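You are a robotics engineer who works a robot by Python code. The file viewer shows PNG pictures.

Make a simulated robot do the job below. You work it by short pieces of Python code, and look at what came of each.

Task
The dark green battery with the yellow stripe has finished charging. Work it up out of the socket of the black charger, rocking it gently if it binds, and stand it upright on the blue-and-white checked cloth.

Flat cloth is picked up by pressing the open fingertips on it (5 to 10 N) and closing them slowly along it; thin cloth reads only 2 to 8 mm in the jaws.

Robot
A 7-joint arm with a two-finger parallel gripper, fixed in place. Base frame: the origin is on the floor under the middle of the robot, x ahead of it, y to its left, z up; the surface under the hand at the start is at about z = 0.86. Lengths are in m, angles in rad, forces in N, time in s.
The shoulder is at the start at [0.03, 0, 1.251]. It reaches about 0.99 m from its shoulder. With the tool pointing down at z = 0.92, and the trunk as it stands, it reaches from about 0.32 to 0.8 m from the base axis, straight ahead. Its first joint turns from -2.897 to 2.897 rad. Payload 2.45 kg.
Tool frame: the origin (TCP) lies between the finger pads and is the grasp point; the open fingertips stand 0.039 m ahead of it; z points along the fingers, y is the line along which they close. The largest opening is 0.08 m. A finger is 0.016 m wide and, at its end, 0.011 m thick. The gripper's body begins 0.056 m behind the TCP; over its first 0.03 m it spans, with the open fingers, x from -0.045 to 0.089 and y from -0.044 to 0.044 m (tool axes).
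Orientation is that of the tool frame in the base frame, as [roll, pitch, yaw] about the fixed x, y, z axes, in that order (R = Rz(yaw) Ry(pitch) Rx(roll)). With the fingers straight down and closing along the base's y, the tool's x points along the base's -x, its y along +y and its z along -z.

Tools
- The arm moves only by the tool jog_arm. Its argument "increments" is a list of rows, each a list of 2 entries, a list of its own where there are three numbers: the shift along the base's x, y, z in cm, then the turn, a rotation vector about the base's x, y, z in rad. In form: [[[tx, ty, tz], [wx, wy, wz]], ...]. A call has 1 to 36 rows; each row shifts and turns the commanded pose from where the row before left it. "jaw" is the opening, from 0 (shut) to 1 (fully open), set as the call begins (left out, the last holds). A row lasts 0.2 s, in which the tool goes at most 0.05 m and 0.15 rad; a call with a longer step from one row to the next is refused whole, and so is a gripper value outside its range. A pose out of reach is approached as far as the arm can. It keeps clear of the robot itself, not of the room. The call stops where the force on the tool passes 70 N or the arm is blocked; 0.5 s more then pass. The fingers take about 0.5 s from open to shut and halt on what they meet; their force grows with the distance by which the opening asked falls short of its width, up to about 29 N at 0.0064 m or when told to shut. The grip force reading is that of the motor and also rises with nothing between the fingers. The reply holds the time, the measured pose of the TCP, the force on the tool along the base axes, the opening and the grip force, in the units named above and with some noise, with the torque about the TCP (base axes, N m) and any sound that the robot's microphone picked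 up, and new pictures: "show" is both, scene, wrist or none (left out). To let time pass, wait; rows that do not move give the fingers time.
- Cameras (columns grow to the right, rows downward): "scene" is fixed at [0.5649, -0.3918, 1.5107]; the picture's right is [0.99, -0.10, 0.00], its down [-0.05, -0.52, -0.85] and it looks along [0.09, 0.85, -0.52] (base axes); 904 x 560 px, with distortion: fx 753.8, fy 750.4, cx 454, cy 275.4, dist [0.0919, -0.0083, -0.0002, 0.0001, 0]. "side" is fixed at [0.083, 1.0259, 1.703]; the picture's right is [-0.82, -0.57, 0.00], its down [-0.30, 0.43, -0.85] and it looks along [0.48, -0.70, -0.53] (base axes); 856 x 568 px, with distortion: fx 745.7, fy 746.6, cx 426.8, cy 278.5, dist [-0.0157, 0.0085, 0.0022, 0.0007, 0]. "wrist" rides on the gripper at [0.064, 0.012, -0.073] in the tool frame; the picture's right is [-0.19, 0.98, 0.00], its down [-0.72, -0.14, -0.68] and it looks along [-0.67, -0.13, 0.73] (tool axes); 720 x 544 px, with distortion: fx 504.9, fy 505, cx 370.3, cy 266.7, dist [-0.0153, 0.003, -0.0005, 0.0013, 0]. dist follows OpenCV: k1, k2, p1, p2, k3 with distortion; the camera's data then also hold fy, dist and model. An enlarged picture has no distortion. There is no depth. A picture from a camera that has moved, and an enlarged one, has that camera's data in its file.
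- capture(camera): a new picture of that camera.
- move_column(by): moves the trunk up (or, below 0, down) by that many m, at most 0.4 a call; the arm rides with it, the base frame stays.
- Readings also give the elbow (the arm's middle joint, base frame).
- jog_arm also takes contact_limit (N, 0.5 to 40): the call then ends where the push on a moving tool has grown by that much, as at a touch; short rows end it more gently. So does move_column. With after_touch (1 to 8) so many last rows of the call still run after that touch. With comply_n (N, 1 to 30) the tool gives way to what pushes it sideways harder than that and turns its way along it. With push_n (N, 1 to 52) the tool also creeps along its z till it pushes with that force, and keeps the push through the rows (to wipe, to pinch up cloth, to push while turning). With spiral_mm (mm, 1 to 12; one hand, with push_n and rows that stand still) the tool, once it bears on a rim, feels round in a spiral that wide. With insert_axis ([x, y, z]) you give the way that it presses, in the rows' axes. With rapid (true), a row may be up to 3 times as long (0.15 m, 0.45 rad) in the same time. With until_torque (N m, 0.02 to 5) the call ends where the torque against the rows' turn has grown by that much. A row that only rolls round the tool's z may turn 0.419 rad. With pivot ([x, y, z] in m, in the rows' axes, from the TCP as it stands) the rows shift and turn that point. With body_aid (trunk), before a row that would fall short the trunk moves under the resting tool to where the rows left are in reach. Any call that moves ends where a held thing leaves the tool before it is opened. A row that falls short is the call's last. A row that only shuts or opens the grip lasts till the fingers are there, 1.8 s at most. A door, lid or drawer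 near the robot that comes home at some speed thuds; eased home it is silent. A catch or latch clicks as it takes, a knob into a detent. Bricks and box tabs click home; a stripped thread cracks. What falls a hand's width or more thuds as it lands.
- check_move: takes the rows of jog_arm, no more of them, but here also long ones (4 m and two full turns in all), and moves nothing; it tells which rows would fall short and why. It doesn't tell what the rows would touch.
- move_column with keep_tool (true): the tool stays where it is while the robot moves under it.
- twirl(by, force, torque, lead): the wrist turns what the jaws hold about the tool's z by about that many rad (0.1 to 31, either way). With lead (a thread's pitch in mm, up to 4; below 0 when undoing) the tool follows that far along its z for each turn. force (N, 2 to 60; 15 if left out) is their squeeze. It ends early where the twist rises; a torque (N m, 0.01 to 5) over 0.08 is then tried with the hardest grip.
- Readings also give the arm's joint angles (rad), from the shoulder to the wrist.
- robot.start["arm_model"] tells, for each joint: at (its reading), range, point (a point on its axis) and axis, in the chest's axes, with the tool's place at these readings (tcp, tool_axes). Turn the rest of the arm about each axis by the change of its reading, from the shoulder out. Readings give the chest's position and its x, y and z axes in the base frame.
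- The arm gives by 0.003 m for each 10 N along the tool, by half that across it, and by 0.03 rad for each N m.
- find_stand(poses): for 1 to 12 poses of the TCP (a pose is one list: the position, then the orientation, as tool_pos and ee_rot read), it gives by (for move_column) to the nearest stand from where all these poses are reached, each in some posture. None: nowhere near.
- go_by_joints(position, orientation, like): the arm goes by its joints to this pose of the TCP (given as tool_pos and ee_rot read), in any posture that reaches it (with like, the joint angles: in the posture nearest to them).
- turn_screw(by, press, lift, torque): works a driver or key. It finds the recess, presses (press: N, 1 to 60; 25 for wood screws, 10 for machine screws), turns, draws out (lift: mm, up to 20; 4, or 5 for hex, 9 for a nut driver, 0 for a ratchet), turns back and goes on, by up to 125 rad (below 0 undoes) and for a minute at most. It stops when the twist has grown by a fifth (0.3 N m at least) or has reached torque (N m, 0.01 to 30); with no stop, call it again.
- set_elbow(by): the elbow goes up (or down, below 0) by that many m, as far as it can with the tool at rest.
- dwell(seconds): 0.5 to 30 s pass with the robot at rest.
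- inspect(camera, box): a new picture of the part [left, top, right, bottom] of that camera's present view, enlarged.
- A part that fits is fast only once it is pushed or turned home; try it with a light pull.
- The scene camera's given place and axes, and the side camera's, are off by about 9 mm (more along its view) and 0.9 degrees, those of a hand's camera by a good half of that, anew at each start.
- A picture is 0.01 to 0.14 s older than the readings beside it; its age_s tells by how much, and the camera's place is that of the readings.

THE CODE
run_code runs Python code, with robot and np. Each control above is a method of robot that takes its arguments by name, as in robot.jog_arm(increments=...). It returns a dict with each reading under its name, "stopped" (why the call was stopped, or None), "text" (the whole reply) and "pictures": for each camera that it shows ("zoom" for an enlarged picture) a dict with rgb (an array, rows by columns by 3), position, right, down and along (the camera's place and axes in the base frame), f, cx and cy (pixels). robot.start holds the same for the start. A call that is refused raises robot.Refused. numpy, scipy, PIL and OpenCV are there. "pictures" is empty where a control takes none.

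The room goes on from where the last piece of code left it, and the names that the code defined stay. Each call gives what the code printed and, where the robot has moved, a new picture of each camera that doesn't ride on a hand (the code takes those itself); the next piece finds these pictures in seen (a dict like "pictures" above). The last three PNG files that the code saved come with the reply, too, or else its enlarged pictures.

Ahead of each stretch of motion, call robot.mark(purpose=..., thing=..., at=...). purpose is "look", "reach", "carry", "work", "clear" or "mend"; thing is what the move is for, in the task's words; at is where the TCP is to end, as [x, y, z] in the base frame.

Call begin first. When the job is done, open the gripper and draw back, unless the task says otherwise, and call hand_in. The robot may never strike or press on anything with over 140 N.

Request:
begin()

```text
The code runs in /workdir/runs/start0.
clock: 0.0
tool_pos: [0.3465, 0.3204, 1.2366]
ee_rot: [-3.142, -0.002, 3.141]
force: [0.3, -1.1, -0.4]
ft_torque: [-0.04, -0.01, 0.02]
gripper_width: 0.0798
grip_force: 0.1
joint angles: [-0.675, 0.227, 0.131, 2.002, -0.037, 0.915, 0.826]
elbow: [0.1284, 0.0839, 1.6399]
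trunk travel left (down, up): [-0.28, 0.26]
chest position: [0.0006, -0.0002, 1.2511]
chest axes: [[1.0, 0.0004, -0.0003], [-0.0004, 1.0, -0.0001], [0.0003, 0.0001, 1.0]]
at 0 s; pictures: scene, side
```

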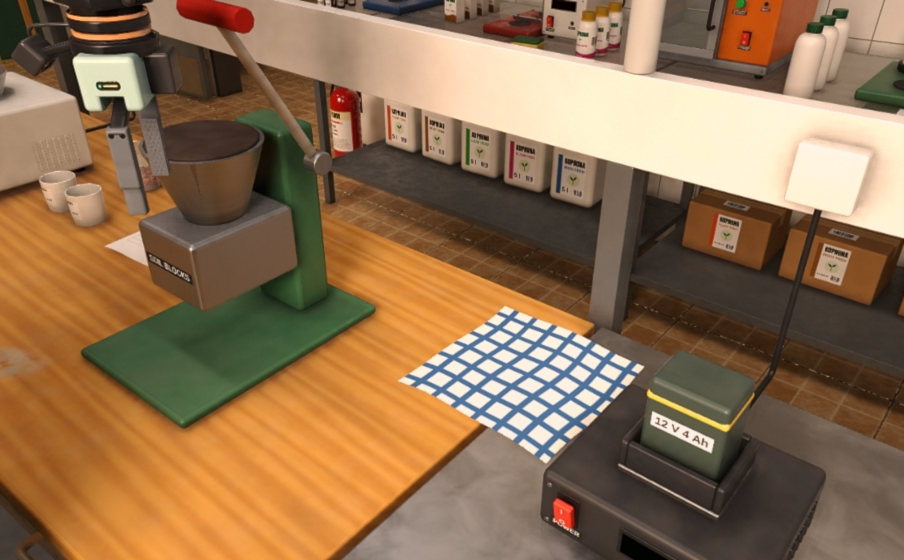

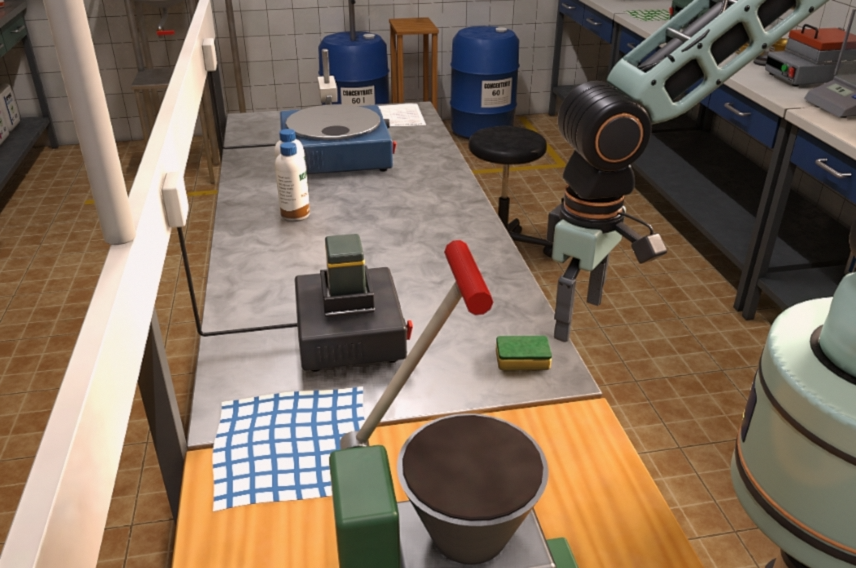

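```python
from PIL import Image
print({k:v for k,v in robot.start.items() if k not in ('pictures',)})
for k,p in robot.start['pictures'].items():
    print(k,{a:b for a,b in p.items() if a!='rgb'})
z1=robot.inspect(camera='scene',box=[600,320,800,540])
z2=robot.inspect(camera='side',box=[280,215,430,385])
w=robot.capture(camera='wrist')
for n,r in (('z1',z1),('z2',z2),('w0',w)):
    for k,p in r['pictures'].items():
        print(k,p['rgb'].shape,{a:b for a,b in p.items() if a!='rgb'})
        Image.fromarray(p['rgb']).save(n+'.png')
```

```text
{'stopped': None, 'text': 'clock: 0.0\ntool_pos: [0.3465, 0.3204, 1.2366]\nee_rot: [-3.142, -0.002, 3.141]\nforce: [0.3, -1.1, -0.4]\nft_torque: [-0.04, -0.01, 0.02]\ngripper_width: 0.0798\ngrip_force: 0.1\njoint angles: [-0.675, 0.227, 0.131, 2.002, -0.037, 0.915, 0.826]\nelbow: [0.1284, 0.0839, 1.6399]\ntrunk travel left (down, up): [-0.28, 0.26]\nchest position: [0.0006, -0.0002, 1.2511]\nchest axes: [[1.0, 0.0004, -0.0003], [-0.0004, 1.0, -0.0001], [0.0003, 0.0001, 1.0]]', 'clock': 0.0, 'tool_pos': [0.3465, 0.3204, 1.2366], 'ee_rot': [-3.142, -0.002, 3.141], 'force': [0.3, -1.1, -0.4], 'ft_torque': [-0.04, -0.01, 0.02], 'gripper_width': 0.0798, 'grip_force': 0.1, 'joint angles': [-0.675, 0.227, 0.131, 2.002, -0.037, 0.915, 0.826], 'elbow': [0.1284, 0.0839, 1.6399], 'trunk travel left (down, up)': [-0.28, 0.26], 'chest position': [0.0006, -0.0002, 1.2511], 'chest axes': [[1.0, 0.0004, -0.0003], [-0.0004, 1.0, -0.0001], [0.0003, 0.0001, 1.0]], 'arm_model': {'at': [-0.67614, 0.22637, 0.13125, 2.00259, -0.03718, 0.91473, 0.82624], 'range': [[-2.86234, 2.86234], [-1.46608, 2.05949], [-2.56563, 2.56563], [0.03491, 2.56563], [-2.86234, 2.86234], [-2.00713, 2.00713], [-3.00197, 3.00197]], 'point': [[0.0297, -0.0001, -0.1728], [0.0297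, -0.0001, 0.0003], [0.051, 0.0169, 0.1189], [0.1272, 0.0847, 0.3868], [0.2089, 0.1713, 0.345], [0.3456, 0.3197, 0.1898], [0.3456, 0.3197, 0.1198]], 'axis': [[0.0003, 0.0001, -1.0], [-0.6257, 0.78, -0.0001], [0.1748, 0.1403, 0.9745], [-0.7198, 0.6936, 0.0293], [0.5369, 0.583, -0.6098], [-0.7356, 0.6774, -0.0002], [0.0003, 0.0001, -1.0]], 'slides': [False, False, False, False, False, False, False], 'tcp': [0.3457, 0.3197, -0.0139], 'tool_axes': [[-1.0, -0.0004, -0.0003], [-0.0004, 1.0, 0.0001], [0.0003, 0.0001, -1.0]]}}
scene {'position': array([ 0.5649, -0.3918,  1.5107]), 'right': array([ 0.9948, -0.1016,  0.    ]), 'down': array([-0.0532, -0.5207, -0.8521]), 'along': array([ 0.0866,  0.8477, -0.5234]), 'f': 753.8, 'cx': 454.0, 'cy': 275.4, 'fy': 750.4, 'dist': array([ 0.0919, -0.0083, -0.0002,  0.0001,  0.    ]), 'model': 'radial', 'age_s': 0.036}
wrist {'position': array([0.283 , 0.3325, 1.3101]), 'right': array([1.909e-01, 9.816e-01, 5.000e-04]), 'down': array([ 0.719 , -0.1402,  0.6807]), 'along': array([ 0.6682, -0.1295, -0.7326]), 'f': 504.9, 'cx': 370.3, 'cy': 266.7, 'fy': 505.0, 'dist': array([-0.0153,  0.003 , -0.0005,  0.0013,  0.    ]), 'model': 'radial', 'age_s': 0.044}
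side {'position': array([0.083 , 1.0259, 1.703 ]), 'right': array([-0.8248, -0.5654,  0.    ]), 'down': array([-0.2981,  0.4348, -0.8498]), 'along': array([ 0.4804, -0.7009, -0.5272]), 'f': 745.7, 'cx': 426.8, 'cy': 278.5, 'fy': 746.6, 'dist': array([-0.0157,  0.0085,  0.0022,  0.0007,  0.    ]), 'model': 'radial', 'age_s': 0.018}
zoom (564, 904, 3) {'position': array([ 0.5649, -0.3918,  1.5107]), 'right': array([ 0.9948, -0.1016,  0.    ]), 'down': array([-0.0532, -0.5207, -0.8521]), 'along': array([ 0.0866,  0.8477, -0.5234]), 'f': 1950.4, 'cx': -173.8, 'cy': -114.0, 'age_s': 0.036}
zoom (569, 856, 3) {'position': array([0.083 , 1.0259, 1.703 ]), 'right': array([-0.8248, -0.5654,  0.    ]), 'down': array([-0.2981,  0.4348, -0.8498]), 'along': array([ 0.4804, -0.7009, -0.5272]), 'f': 2496.2, 'cx': 668.6, 'cy': 212.6, 'age_s': 0.018}
wrist (544, 720, 3) {'position': array([0.283 , 0.3325, 1.3101]), 'right': array([1.909e-01, 9.816e-01, 5.000e-04]), 'down': array([ 0.719 , -0.1402,  0.6807]), 'along': array([ 0.6682, -0.1295, -0.7326]), 'f': 504.9, 'cx': 370.3, 'cy': 266.7, 'fy': 505.0, 'dist': array([-0.0153,  0.003 , -0.0005,  0.0013,  0.    ]), 'model': 'radial', 'age_s': 0.044}
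at 0 s; pictures: z1.png, z2.png, w0.png
```

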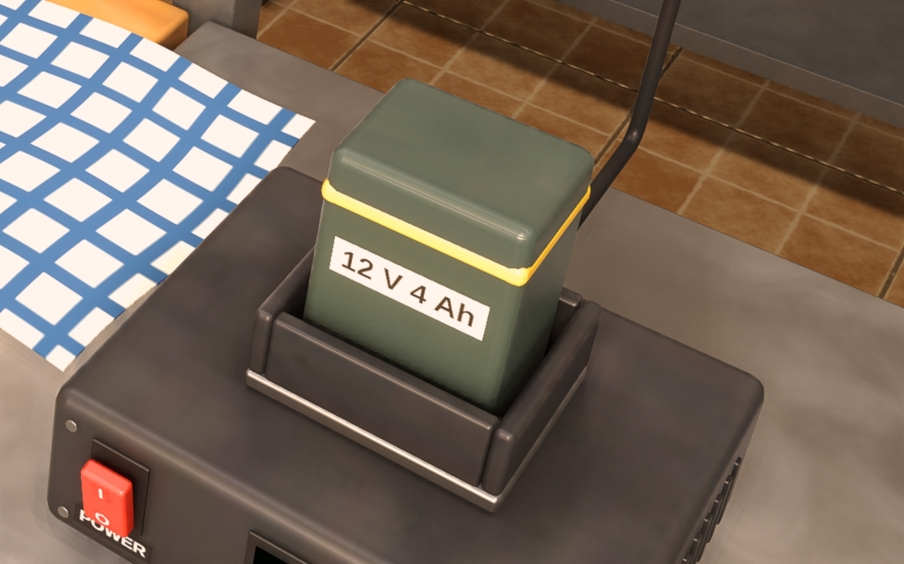

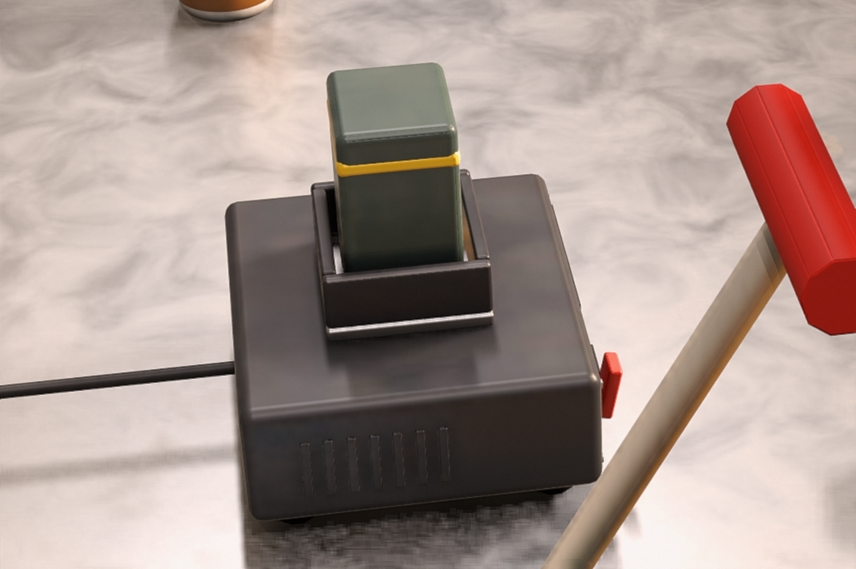

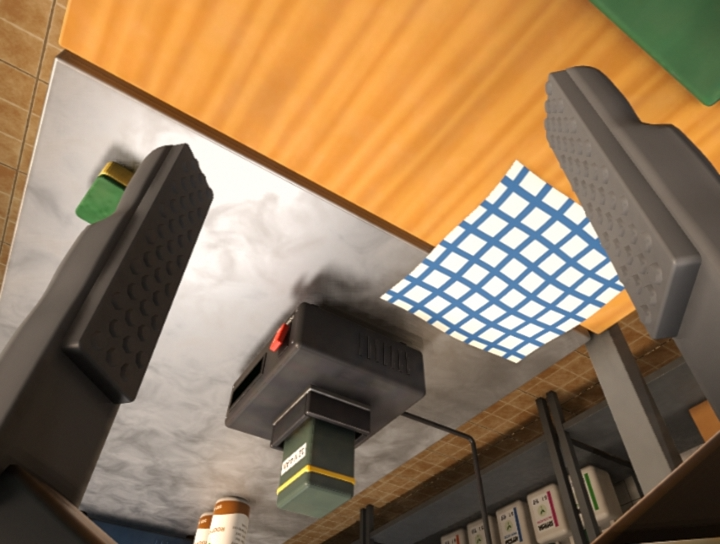

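```python
import cv2
def ray(p,u,v):
    fy=p.get('fy',p['f'])
    if 'dist' in p:
        K=np.array([[p['f'],0,p['cx']],[0,fy,p['cy']],[0,0,1]])
        x,y=cv2.undistortPoints(np.array([[[u,v]]],float),K,np.array(p['dist']))[0,0]
    else:
        x,y=(u-p['cx'])/p['f'],(v-p['cy'])/fy
    d=x*np.array(p['right'])+y*np.array(p['down'])+np.array(p['along'])
    return np.array(p['position']),d/np.linalg.norm(d)
def proj(p,X):
    X=np.atleast_2d(X)-np.array(p['position'])
    c=np.stack([X@p['right'],X@p['down'],X@p['along']],1)
    K=np.array([[p['f'],0,p['cx']],[0,p.get('fy',p['f']),p['cy']],[0,0,1]])
    return cv2.projectPoints(c,np.zeros(3),np.zeros(3),K,np.array(p.get('dist',np.zeros(5)),float))[0][:,0]
def tri(*obs):
    A=np.zeros((3,3));b=np.zeros(3);rs=[]
    for p,u,v in obs:
        o,d=ray(p,u,v);M=np.eye(3)-np.outer(d,d);A+=M;b+=M@o;rs.append((o,M))
    X=np.linalg.solve(A,b)
    return X.round(4),[round(float(np.linalg.norm(M@(X-o))),4) for o,M in rs]
def onz(p,u,v,z):
    o,d=ray(p,u,v);return (o+d*(z-o[2])/d[2]).round(4)
Z1=z1['pictures']['zoom'];Z2=z2['pictures']['zoom'];W0=w['pictures']['wrist']
S=robot.start['pictures']['scene'];D=robot.start['pictures']['side']
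# cloth corners
print('cloth')
print(tri((S,399,380),(D,363,498)))
print(tri((S,505,306),(D,214,510),(W0,640,270))[0],tri((S,505,306),(D,214,510)))
print(tri((S,644,366),(D,222,402),(W0,517,362)))
print(tri((S,546,463),(D,363,387),(W0,380,297)))
print(tri((S,399,380),(W0,517,160)))
print('battery top')
print(tri((Z1,403,78),(Z2,334,137)))
print(tri((Z1,332,152),(Z2,456,127)))
print(tri((Z1,528,238),(Z2,441,63)))
print(tri((Z1,594,152),(Z2,328,72)))
z3=robot.inspect(camera='scene',box=[380,280,680,480])
z4=robot.inspect(camera='side',box=[170,360,410,530])
z5=robot.inspect(camera='wrist',box=[210,280,450,540])
for n,r in (('z3',z3),('z4',z4),('z5',z5)):
    Image.fromarray(r['pictures']['zoom']['rgb']).save(n+'.png')
```

```text
cloth
(array([0.5845, 0.4401, 0.8364]), [0.0139, 0.0139])
[0.7552 0.583  0.8518] (array([0.7509, 0.5886, 0.8471]), [0.0059, 0.0059])
(array([0.9208, 0.4236, 0.8516]), [0.0106, 0.0012, 0.0103])
(array([0.7476, 0.2518, 0.8498]), [0.0094, 0.0017, 0.0082])
(array([0.5773, 0.4263, 0.8467]), [0.0076, 0.0076])
battery top
(array([0.8571, 0.197 , 1.0487]), [0.0057, 0.0057])
(array([0.8126, 0.1528, 1.0497]), [0.0042, 0.0042])
(array([0.8657, 0.1005, 1.0486]), [0.0034, 0.0034])
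(array([0.9096, 0.1438, 1.0487]), [0.0037, 0.0037])
at 0 s; pictures: z3.png, z4.png, z5.png
```

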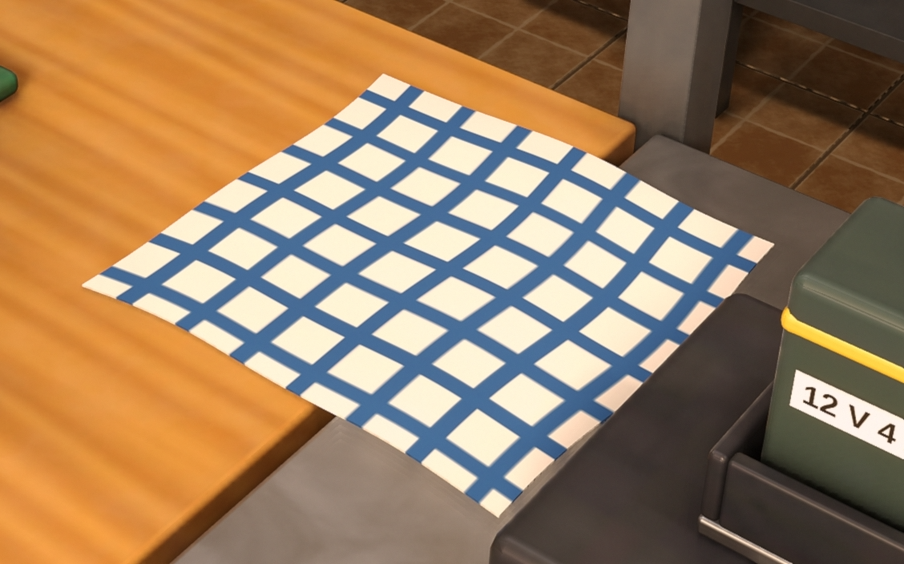

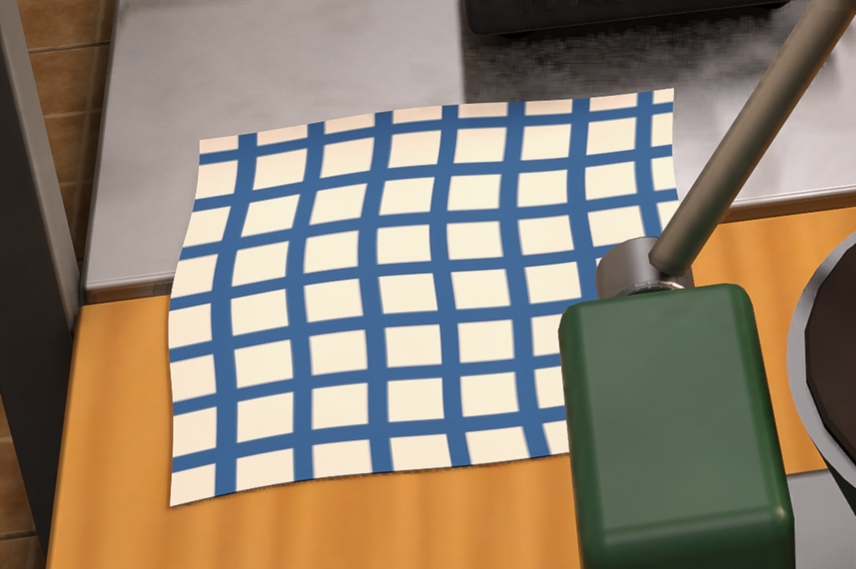

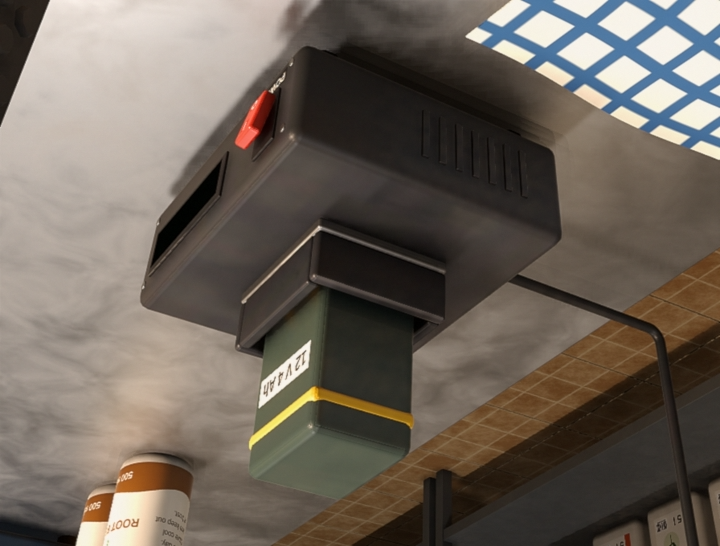

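```python
Z3=z3['pictures']['zoom'];Z4=z4['pictures']['zoom'];Z5=z5['pictures']['zoom']
from scipy.spatial.transform import Rotation as Rot
def pose(r): return np.array(r['tool_pos']),Rot.from_euler('xyz',r['ee_rot']).as_matrix()
def draw(p,pts,name,col=(0,255,255),lines=()):
    im=p['rgb'].copy()
    for q in proj(p,np.array(pts)):
        cv2.drawMarker(im,(int(round(q[0])),int(round(q[1]))),col,cv2.MARKER_CROSS,9,1)
    for a,b in lines:
        q=proj(p,np.array([a,b]));cv2.line(im,tuple(np.round(q[0]).astype(int)),tuple(np.round(q[1]).astype(int)),col,1,cv2.LINE_AA)
    Image.fromarray(im).save(name)
p0,R0=pose(robot.start)
tips=[p0+R0@np.array([x,y,0.039]) for x in(-.008,.008) for y in(-.051,-.04,.04,.051)]
Z6=robot.inspect(camera='scene',box=[70,90,220,230])['pictures']['zoom']
Z7=robot.inspect(camera='side',box=[510,240,660,350])['pictures']['zoom']
draw(Z6,tips,'a.png');draw(Z7,tips,'b.png');draw(W0,tips,'c.png')
print(proj(Z6,tips).round(1),proj(Z7,tips).round(1),proj(W0,tips).round(1))
```

```text
[[484.1 458. ]
 [494.9 437.2]
 [566.1 301.1]
 [575.  284.3]
 [412.7 461. ]
 [424.5 440.1]
 [501.9 303.6]
 [511.5 286.6]] [[457.  281.6]
 [438.1 302.3]
 [289.8 464. ]
 [267.9 487.9]
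 [519.4 302.1]
 [500.8 323.2]
 [355.3 487.7]
 [333.8 512. ]] [[194.4 206.9]
 [232.1 200.5]
 [533.7 150.6]
 [579.  143.2]
 [167.9 156.6]
 [208.4 149.2]
 [535.5  90. ]
 [584.9  81.2]]
at 0 s; pictures: a.png, b.png, c.png
```

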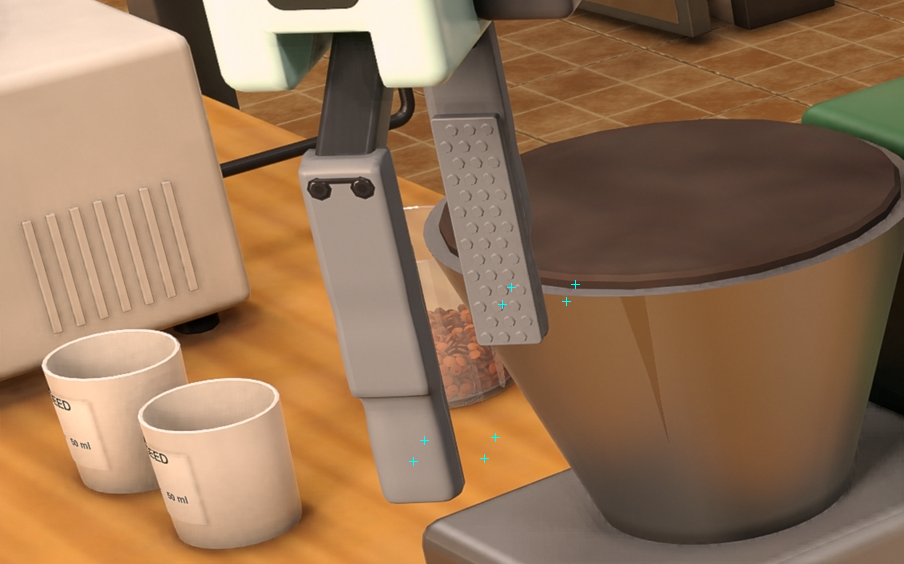

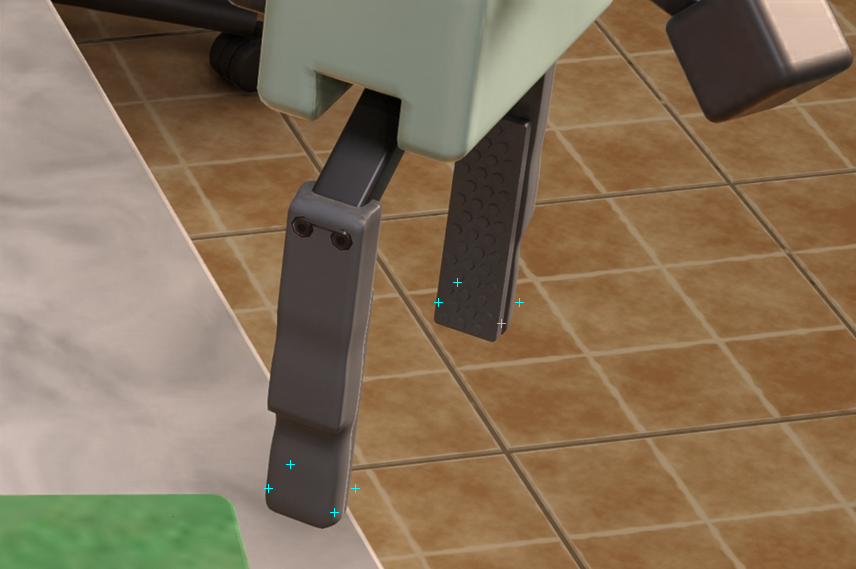

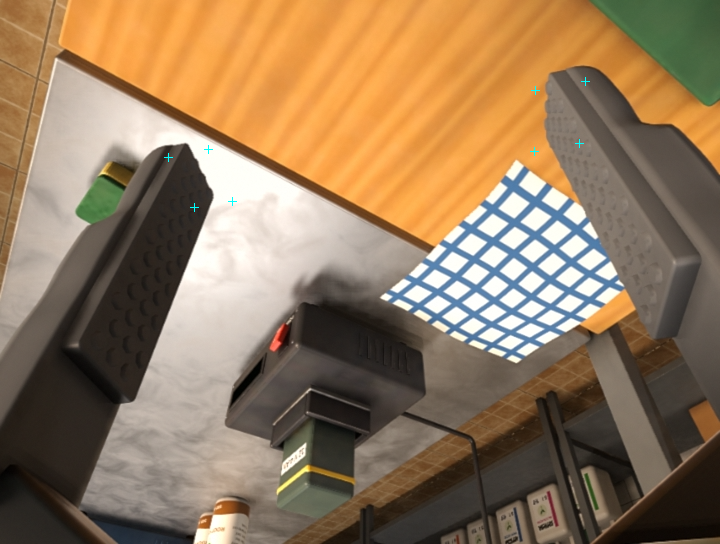

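```python
from scipy.optimize import least_squares
cams={'S':S,'D':D,'W':W0}
def corr(p,c):
    q=dict(p);Rm=Rot.from_rotvec(c[3:]).as_matrix()
    q['position']=np.array(p['position'])+c[:3]
    for k in('right','down','along'):q[k]=Rm@np.array(p[k])
    return q
# (cam, picture, u, v, sigma in px of that picture)
pts={
'cA':[('S',Z3,82,286,2),('W',W0,517,160,1)],
'cB':[('S',Z3,384,73,2),('D',Z4,171,506,2)],
'cC':[('S',Z3,774,243,2),('D',Z4,200,140,2),('W',W0,517,362,1)],
'cD':[('S',Z3,499,518,2),('D',Z4,674,88,2),('W',Z5,466,37,2)],
'sFL':[('S',Z1,248,374,3),('D',Z2,493,314,3),('W',Z5,320,228,3)],
'sFR':[('S',Z1,496,502,3),('W',Z5,243,301,3)],
'sBL':[('D',Z2,328,331,3),('W',Z5,444,268,3)],
'yFL':[('S',Z1,324,190,4),('D',Z2,458,159,4),('W',Z5,316,393,4)],
'yFR':[('S',Z1,520,277,4),('W',Z5,250,443,4)],
'yBL':[('D',Z2,339,171,4),('W',Z5,412,421,4)],
'lTL':[('S',Z1,334,236,2),('W',Z5,309,365,2)],
'lBL':[('S',Z1,329,269,2),('W',Z5,311,339,2)],
'lTR':[('S',Z1,490,307,2),('W',Z5,258,408,2)],
'lBR':[('S',Z1,482,341,2),('W',Z5,261,382,2)],
'sc1':[('S',Z1,71,426,2),('W',Z5,282,129,2)],
'sc2':[('S',Z1,63,512,2),('W',Z5,291,64,2)],
'cab':[('S',Z1,634,140,5),('D',D,200,333,2),('W',Z5,657,331,4)],
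}
known=[('S',Z6,[.0075,.04,.039],480,344,4),('S',Z6,[-.0075,.04,.039],540,342,4),('S',Z6,[.0075,-.051,.039],385,501,5),('S',Z6,[-.0075,-.051,.039],453,499,5),
('D',Z7,[-.0075,-.04,.039],435,322,4),('D',Z7,[.0075,-.04,.039],496,341,4),('D',Z7,[-.0075,.051,.039],267,508,5),('D',Z7,[.0075,.051,.039],331,529,5),
('W',W0,[.0075,-.04,.039],186,144,5),('W',W0,[-.0075,-.04,.039],213,196,5),('W',W0,[.0075,.04,.039],550,74,5),('W',W0,[-.0075,.04,.039],546,135,5)]
names=list(pts);ci={'S':0,'D':1,'W':2}
X0=np.array([tri(*[(o[1],o[2],o[3]) for o in pts[n]])[0] for n in names])
def res(x):
    C=x[:18].reshape(3,6);X=x[18:].reshape(-1,3);r=[]
    for k,i in ci.items():
        s=.55 if k=='W' else 1
        p=cams[k];t=C[i,:3]
        r+=[t@p['right']/(.004*s),t@p['down']/(.004*s),t@p['along']/(.009*s)]+list(C[i,3:]/(.009*s))
    for n,Xn in zip(names,X):
        for k,p,u,v,s in pts[n]: r+=list((proj(corr(p,C[ci[k]]),Xn)[0]-[u,v])/s)
    for k,p,t,u,v,s in known: r+=list((proj(corr(p,C[ci[k]]),p0+R0@np.array(t))[0]-[u,v])/s)
    return np.array(r)
sol=least_squares(res,np.r_[np.zeros(18),X0.ravel()],x_scale=.01)
C=sol.x[:18].reshape(3,6);P=dict(zip(names,sol.x[18:].reshape(-1,3)))
np.set_printoptions(precision=4,suppress=True,linewidth=150)
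print(C);print(sol.cost, len(sol.fun));print(sol.fun.round(1))
cov=np.linalg.inv(sol.jac.T@sol.jac);sd=np.sqrt(np.diag(cov))[18:].reshape(-1,3)
for n,s in zip(names,sd):print(n,P[n],s)
for a,b in(('yFL','yFR'),('yFL','yBL'),('sFL','sFR'),('sFL','sBL'),('lTL','lTR'),('cA','cB'),('cB','cC'),('cC','cD'),('cD','cA')):
    d=P[b]-P[a];print(a,b,np.linalg.norm(d).round(4),np.degrees(np.arctan2(d[1],d[0])).round(1))
```

```text
[[ 0.0038  0.0079 -0.0008  0.0112 -0.0072  0.0017]
 [-0.0005  0.0013  0.0032 -0.0022 -0.0019 -0.0008]
 [ 0.0073 -0.0003 -0.0082  0.0007  0.0002 -0.005 ]]
9.001037264479999 120
[ 0.7 -0.9  0.8  1.2 -0.8  0.2 -0.1 -0.5 -0.3 -0.2 -0.2 -0.1  0.5 -0.1  2.2  0.1  0.1 -1.   0.2 -0.2 -0.2 -0.2 -0.3  0.2 -0.3 -0.2 -0.3  0.4 -0.
  0.1  0.3  0.7  0.2 -0.1  0.1 -0.2  0.  -0.4  0.1 -0.2 -0.1 -0.1 -0.3 -0.4 -0.   0.   0.   0.1  0.1  0.5 -0.2  0.6  0.1 -0.2 -0.1  0.  -0.2 -0.2
 -0.1  0.1  0.1  0.2 -0.  -0.2  0.1 -0.2 -0.1  0.1  0.1  0.2  0.  -0.  -0.  -0.  -0.1  0.1  0.1  0.2 -0.   0.   0.   0.   0.2 -0.3 -0.3 -0.4  0.2
 -0.3 -0.3 -0.4  0.2 -0.1  0.4  0.6  0.1  0.3 -0.2 -0.2  0.  -0.2 -0.   0.3 -0.   0.2  0.5 -0.2 -0.1 -0.   0.1 -0.2 -0.4  0.2  0.9 -0.3  0.6 -0.1
 -0.4  0.1 -0.1  0.7]
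cA [0.578  0.4242 0.8609] [0.0023 0.002  0.0033]
cB [0.7511 0.594  0.8616] [0.0036 0.0029 0.0036]
cC [0.9189 0.424  0.8619] [0.0046 0.0027 0.0038]
cD [0.7463 0.2545 0.8608] [0.0032 0.0022 0.0032]
sFL [0.7935 0.1571 0.952 ] [0.0035 0.0026 0.0029]
sFR [0.8657 0.0859 0.9513] [0.0041 0.0032 0.0034]
sBL [0.8573 0.2184 0.9496] [0.0054 0.0034 0.0042]
yFL [0.8117 0.1578 1.0431] [0.0036 0.0027 0.0026]
yFR [0.8644 0.1043 1.0437] [0.0041 0.0032 0.003 ]
yBL [0.8564 0.2008 1.0423] [0.0059 0.0037 0.004 ]
lTL [0.8158 0.1516 1.0254] [0.0035 0.0026 0.0025]
lBL [0.816  0.1511 1.0098] [0.0035 0.0026 0.0026]
lTR [0.8585 0.1085 1.0263] [0.0038 0.0029 0.0027]
lBR [0.8584 0.1081 1.0104] [0.0039 0.0029 0.0027]
sc1 [0.7233 0.1538 0.9336] [0.0029 0.0024 0.0028]
sc2 [0.7234 0.1536 0.8851] [0.003  0.0025 0.0032]
cab [1.0529 0.3449 0.9017] [0.0061 0.0035 0.0045]
yFL yFR 0.0752 -45.5
yFL yBL 0.0621 43.8
sFL sFR 0.1014 -44.6
sFL sBL 0.0885 43.8
lTL lTR 0.0607 -45.2
cA cB 0.2425 44.4
cB cC 0.2388 -45.4
cC cD 0.2419 -135.5
cD cA 0.239 134.7
at 0 s; pictures: none, as the robot has not moved
```

```python
cS=lambda p:corr(p,C[0]);cD=lambda p:corr(p,C[1])
yaw=np.radians(-45.2);U=np.array([np.cos(yaw),np.sin(yaw),0]);V=np.array([-np.sin(yaw),np.cos(yaw),0]);EZ=np.array([0,0,1.])
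def boxlines(c,L,Wd,z0,z1,U=U,V=V):
    cs=[np.array([c[0],c[1],0])+U*a*L/2+V*b*Wd/2 for a,b in((-1,-1),(1,-1),(1,1),(-1,1))]
    ls=[]
    for i in range(4):
        ls+=[(cs[i]+EZ*z1,cs[(i+1)%4]+EZ*z1),(cs[i]+EZ*z0,cs[i]+EZ*z1),(cs[i]+EZ*z0,cs[(i+1)%4]+EZ*z0)]
    return ls
bc=np.array([.8602,.1522])
ls=boxlines(bc,.077,.062,.98,1.061)
Z8=robot.inspect(camera='scene',box=[620,340,780,500])['pictures']['zoom']
Z9=robot.inspect(camera='side',box=[300,225,400,325])['pictures']['zoom']
draw(cS(Z8),[[*bc,1.061]],'a.png',lines=ls);draw(cD(Z9),[[*bc,1.061]],'b.png',lines=ls);draw(corr(Z5,C[2]),[[*bc,1.061]],'c.png',lines=ls)
# socket rim
print(tri((cS(Z1),262,310),(cD(Z2),489,261),(corr(Z5,C[2]),313,277)))
# lever handle, press
print('handle',tri((cS(S),183,5),(cD(D),481,301)),tri((cS(S),245,20),(cD(D),456,248)),tri((cS(S),183,5),(cD(D),456,248)),tri((cS(S),245,20),(cD(D),481,301)))
print('pivot',tri((cS(S),320,163),(cD(D),349,440)))
print('wood edge',onz(cS(S),596,326,.861),onz(cS(S),480,422,.861),onz(cS(S),330,560,.861))
print('steel edge',onz(cD(D),186,445,.861),onz(cD(D),601,393,.861))
```

```text
(array([0.7945, 0.1566, 0.985 ]), [0.0007, 0.0001, 0.0008])
handle (array([0.3622, 0.5273, 1.3292]), [0.0021, 0.0021]) (array([0.4363, 0.4557, 1.3286]), [0.0009, 0.0009]) (array([0.3909, 0.4902, 1.3466]), [0.0238, 0.0238]) (array([0.4071, 0.4946, 1.3097]), [0.0237, 0.0237])
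pivot (array([0.4917, 0.5742, 1.1217]), [0.0047, 0.0047])
wood edge [0.8791 0.5279 0.861 ] [0.6775 0.3324 0.861 ] [0.499  0.1437 0.861 ]
steel edge [0.8889 0.5268 0.861 ] [0.3955 0.0366 0.861 ]
at 0 s; pictures: a.png, b.png, c.png
```

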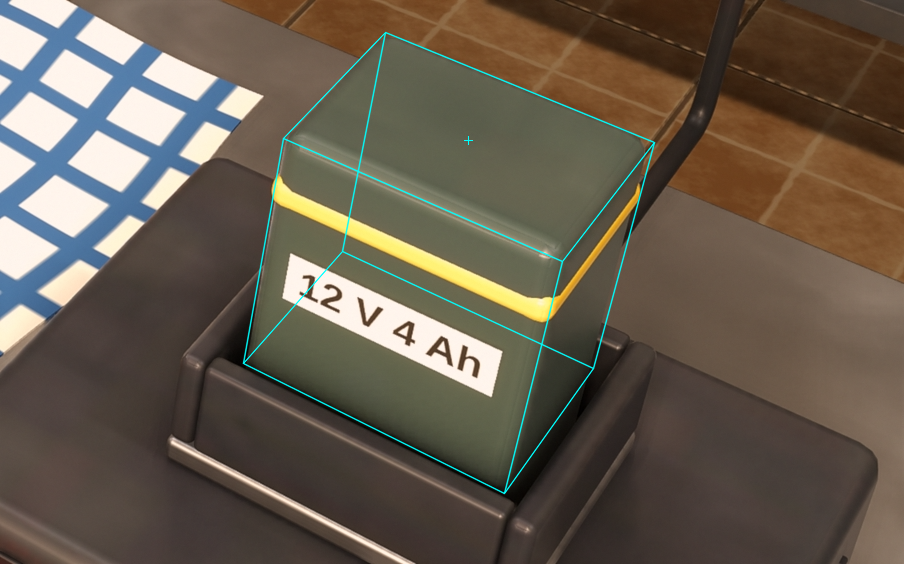

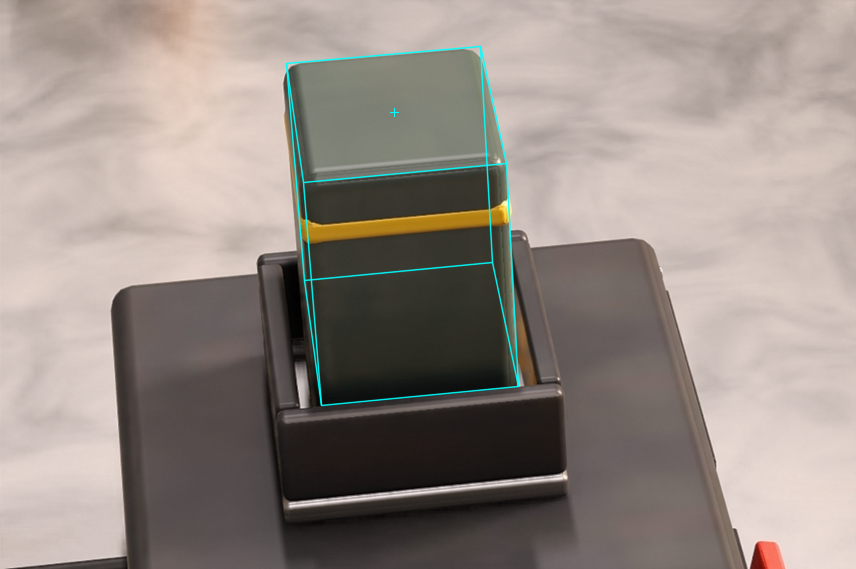

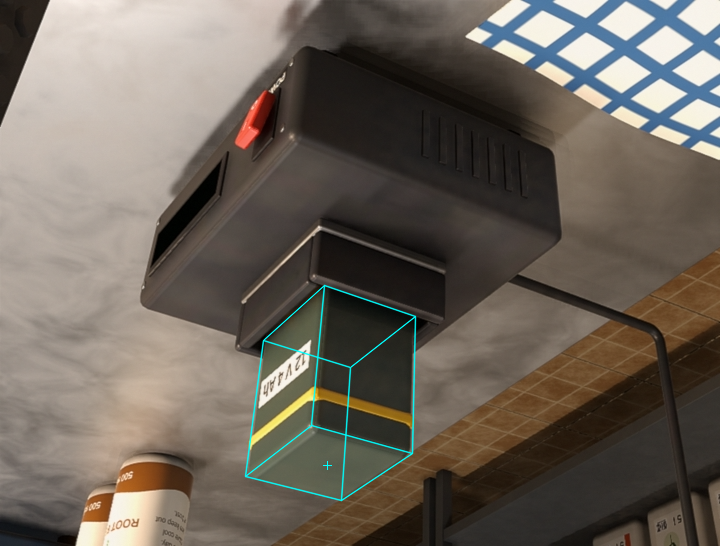

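```python
cc=(P['cA']+P['cB']+P['cC']+P['cD'])/4
def rect(p,z,n=500,h=.15):
    a,b=np.meshgrid(np.linspace(-h,h,n),np.linspace(-h,h,n))
    X=np.array([cc[0],cc[1],z])+a.reshape(-1,1)*V+b.reshape(-1,1)*U
    q=proj(p,X).reshape(n,n,2).astype(np.float32)
    return cv2.remap(p['rgb'],q[...,0],q[...,1],cv2.INTER_LINEAR)
r1=rect(cS(Z3),.8613);r2=rect(cD(Z4),.8613)
ov=np.stack([r1[...,0],r2[...,0],r2[...,0]],-1)
Image.fromarray(np.hstack([r1,r2,ov])).save('a.png')
print(cc)
def Rtool(az,th):
    u=np.array([np.cos(az),np.sin(az),0]);y=np.array([-np.sin(az),np.cos(az),0])
    z=u*np.sin(th)-EZ*np.cos(th);return np.stack([np.cross(y,z),y,z],1)
def one(pa,Ra,pb,Rb): return [[*map(float,(pb-pa)*100)],[*map(float,Rot.from_matrix(Rb@Ra.T).as_rotvec())]]
for th in(35,45,55,65,75):
    g=np.array([.8602,.1522,1.03]);Rg=Rtool(yaw,np.radians(th))
    wc=g-.2037*Rg[:,2]
    print(th,wc,np.linalg.norm(wc-[.03,0,1.251]).round(4),np.linalg.norm(wc[:2]-[.03,0]).round(4))
    print(robot.check_move(increments=[one(p0,R0,g,Rg)])['text'])
```

```text
[0.7486 0.4242 0.8613]
35 [0.7779 0.2351 1.1969] 0.7858 0.784
every row is in reach
45 [0.7587 0.2544 1.174 ] 0.7757 0.7718
every row is in reach
55 [0.7426 0.2706 1.1468] 0.7694 0.7623
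every row is in reach
65 [0.7301 0.2832 1.1161] 0.7672 0.7552
every row is in reach
75 [0.7216 0.2918 1.0827] 0.7692 0.7506
every row is in reach
at 0 s; pictures: scene, side, a.png
```

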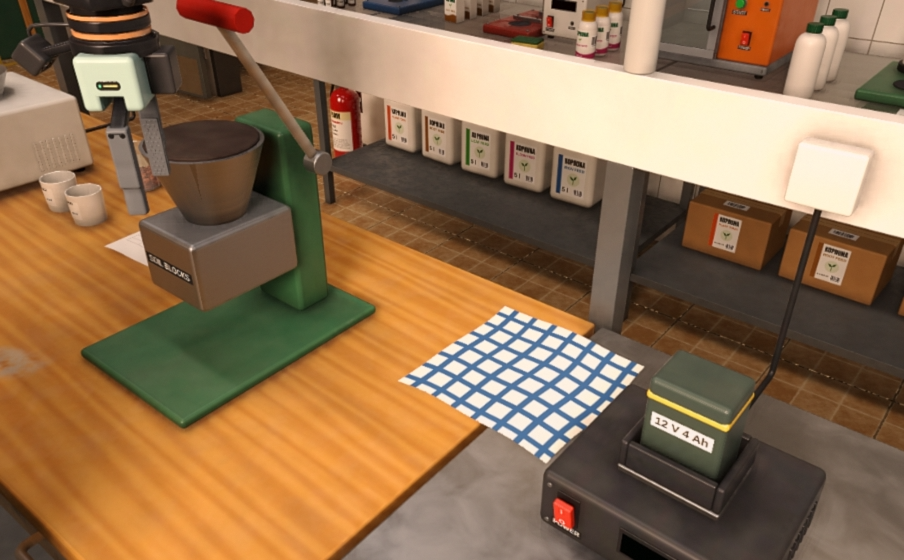

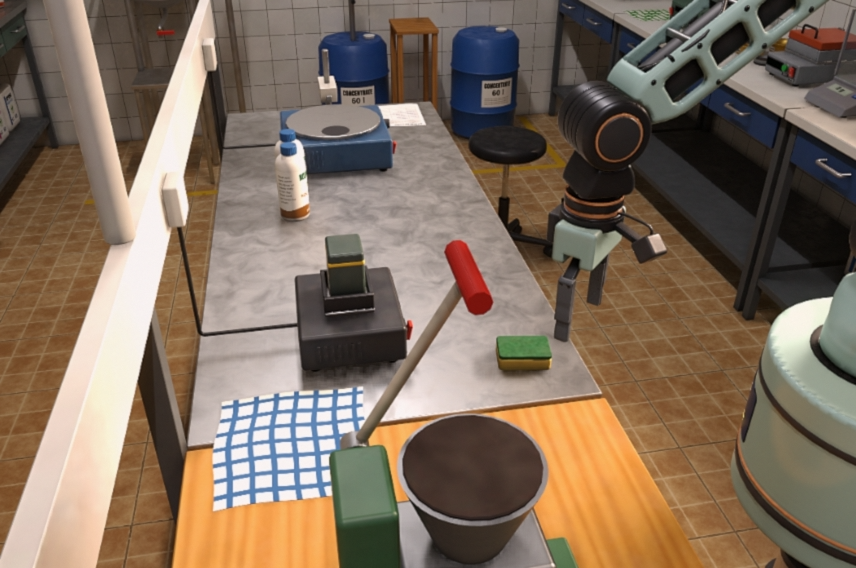

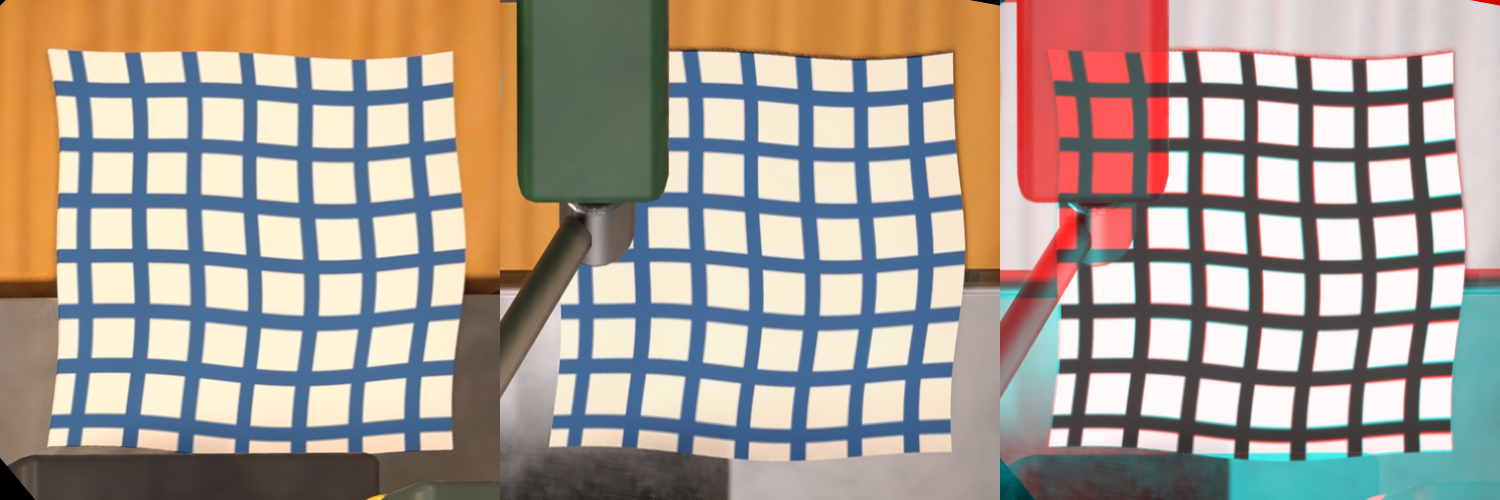

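```python
from scipy.spatial.transform import Slerp
def rows_from(poses,pa,Ra):
    rows=[]
    for pb,Rb in poses:
        rows.append(one(pa,Ra,pb,Rb));pa,Ra=pb,Rb
    return rows
def ease(n,k=.3):
    t=(np.arange(n)+.5)/n;v=np.minimum(1,np.minimum(t,1-t)/k);v=np.sin(v*np.pi/2)
    return np.cumsum(v)/v.sum()
def bez(ctrl,s):
    c=[np.array(x,float) for x in ctrl]
    while len(c)>1:c=[a*(1-s)+b*s for a,b in zip(c[:-1],c[1:])]
    return c[0]
def path(ctrl,Ra,Rb,n,r0=0.,r1=1.):
    ss=np.linspace(0,1,400);pp=np.array([bez(ctrl,s) for s in ss]);L=np.r_[0,np.cumsum(np.linalg.norm(np.diff(pp,axis=0),axis=1))];L/=L[-1]
    sl=Slerp([0,1],Rot.from_matrix([Ra,Rb]))
    return [(bez(ctrl,np.interp(e,L,ss)),sl(np.clip((e-r0)/(r1-r0),0,1)).as_matrix()) for e in ease(n)]
def stat(rows):return max(np.linalg.norm(r[0]) for r in rows),max(np.linalg.norm(r[1]) for r in rows)
TH=np.radians(55);Rg=Rtool(yaw,TH)
G=np.array([bc[0],bc[1],1.040])-.009*U
pre=G-.085*Rg[:,2]
ps=path([p0,p0+[.2,-.03,-.03],pre-.08*Rg[:,2],pre],R0,Rg,16,0,.95)
rows=rows_from(ps,p0,R0);print(stat(rows))
hd=np.array([.4363,.4557,1.3286])
print('min wrist-handle',min(np.linalg.norm(p-k*R[:,2]-hd) for p,R in ps for k in(0,.1,.2)))
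chk=robot.check_move(increments=rows+[one(pre,Rg,G,Rg)])['text'];print(chk)
if 'every row is in reach' in chk:
    robot.mark(purpose='reach',thing='dark green battery with the yellow stripe',at=[float(x) for x in G])
    r=robot.jog_arm(increments=rows,jaw=1,show='wrist');print(r['text'],pre)
    W1=r['pictures']['wrist'];p1,R1=pose(r)
    def cW(p,R):
        Q=R@R0.T
        return corr(p,np.r_[Q@C[2,:3],Q@C[2,3:]])
    draw(cW(W1,R1),[[*bc,1.061]],'a.png',lines=ls)
```

```text
(np.float64(3.992041350178993), np.float64(0.10273132274852376))
min wrist-handle 0.13917066911730888
every row is in reach
clock: 4.0
tool_pos: [0.805, 0.2086, 1.0874]
ee_rot: [-3.141, 0.961, 2.355]
force: [0.0, -0.5, 0.1]
ft_torque: [0.01, 0.01, -0.01]
gripper_width: 0.0798
grip_force: 0.1
joint angles: [-0.67, 1.248, -0.513, 0.911, -0.602, 0.862, 1.709]
elbow: [0.3526, 0.2307, 1.3476]
joints allow a turn about the tool's z of: [1.745, -4.887]
trunk travel left (down, up): [-0.28, 0.26]
chest position: [0.0001, -0.0001, 1.2511]
chest axes: [[1.0, 0.0005, -0.0002], [-0.0005, 1.0, -0.0002], [0.0002, 0.0002, 1.0]] [0.8048 0.208  1.0888]
at 4 s; pictures: scene, side, a.png
```

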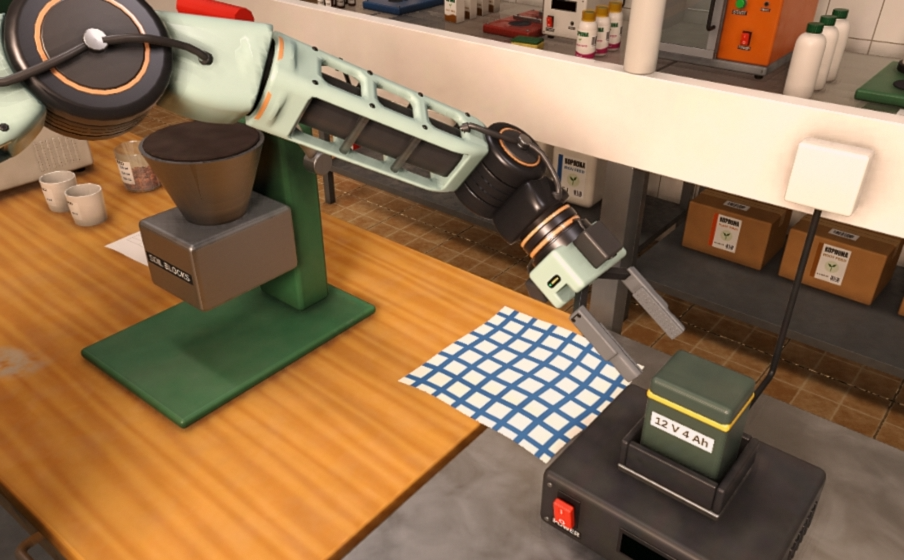

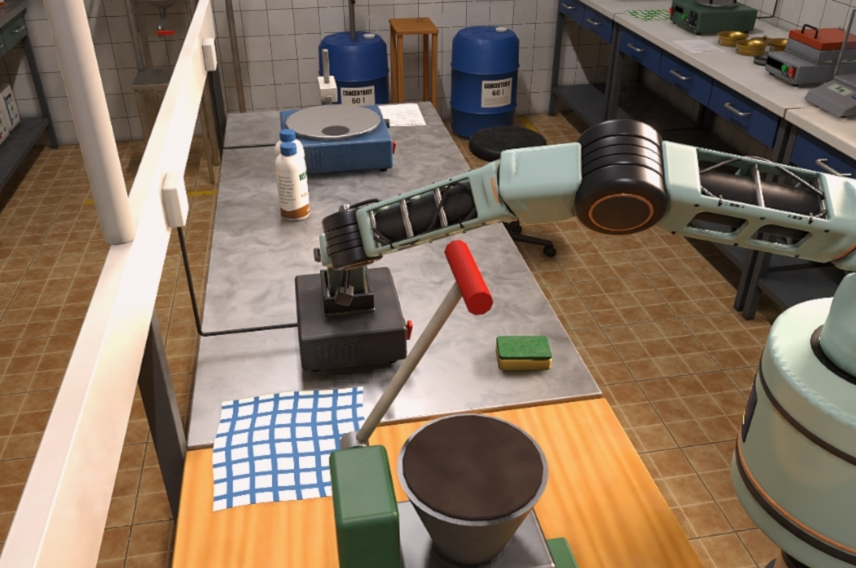

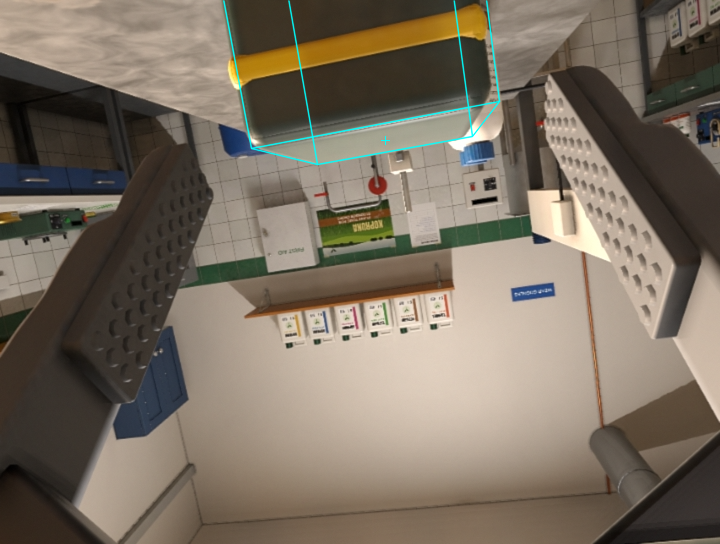

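```python
G=G-.0007*V
rows=rows_from(path([pre,G],Rg,Rg,6),pre,Rg)
r=robot.jog_arm(increments=rows);print(r['text'],G)
f_open=np.array(r['force']);t_open=np.array(r['ft_torque'])
if r['stopped'] is None and np.linalg.norm(f_open)<4:
    r=robot.jog_arm(increments=[[[0,0,0],[0,0,0]]],jaw=0,show='wrist');print(r['text'])
    Image.fromarray(r['pictures']['wrist']['rgb']).save('a.png')
    Image.fromarray(robot.inspect(camera='scene',box=[560,260,830,540])['pictures']['zoom']['rgb']).save('b.png')
```

```text
clock: 5.9
tool_pos: [0.8515, 0.1574, 1.0379]
ee_rot: [-3.141, 0.961, 2.355]
force: [-0.1, -0.2, -0.5]
ft_torque: [-0.01, 0.04, 0.0]
gripper_width: 0.0798
grip_force: 0.0
joint angles: [-0.525, 1.41, -0.49, 0.672, -0.583, 0.864, 1.642]
elbow: [0.3939, 0.1864, 1.2798]
joints allow a turn about the tool's z of: [1.571, -4.712]
trunk travel left (down, up): [-0.28, 0.26]
chest position: [0.001, -0.0002, 1.2511]
chest axes: [[1.0, -0.0003, -0.0006], [0.0003, 1.0, -0.0001], [0.0006, 0.0001, 1.0]] [0.8534 0.1581 1.04  ]
clock: 7.3
tool_pos: [0.8511, 0.1576, 1.0381]
ee_rot: [-3.139, 0.962, 2.352]
force: [0.2, -0.1, 1.4]
mean force: [0.53, 0.33, 0.78]
ft_torque: [0.2, 0.17, 0.02]
gripper_width: 0.0638
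grip_force: 28.5
joint angles: [-0.525, 1.412, -0.49, 0.668, -0.581, 0.866, 1.642]
elbow: [0.3939, 0.1864, 1.2798]
joints allow a turn about the tool's z of: [1.571, -4.712]
trunk travel left (down, up): [-0.28, 0.26]
chest position: [0.0004, -0.0003, 1.2511]
chest axes: [[1.0, -0.0001, -0.0001], [0.0001, 1.0, 0.0], [0.0001, 0.0, 1.0]]
at 7 s; pictures: scene, side, a.png, b.png
```

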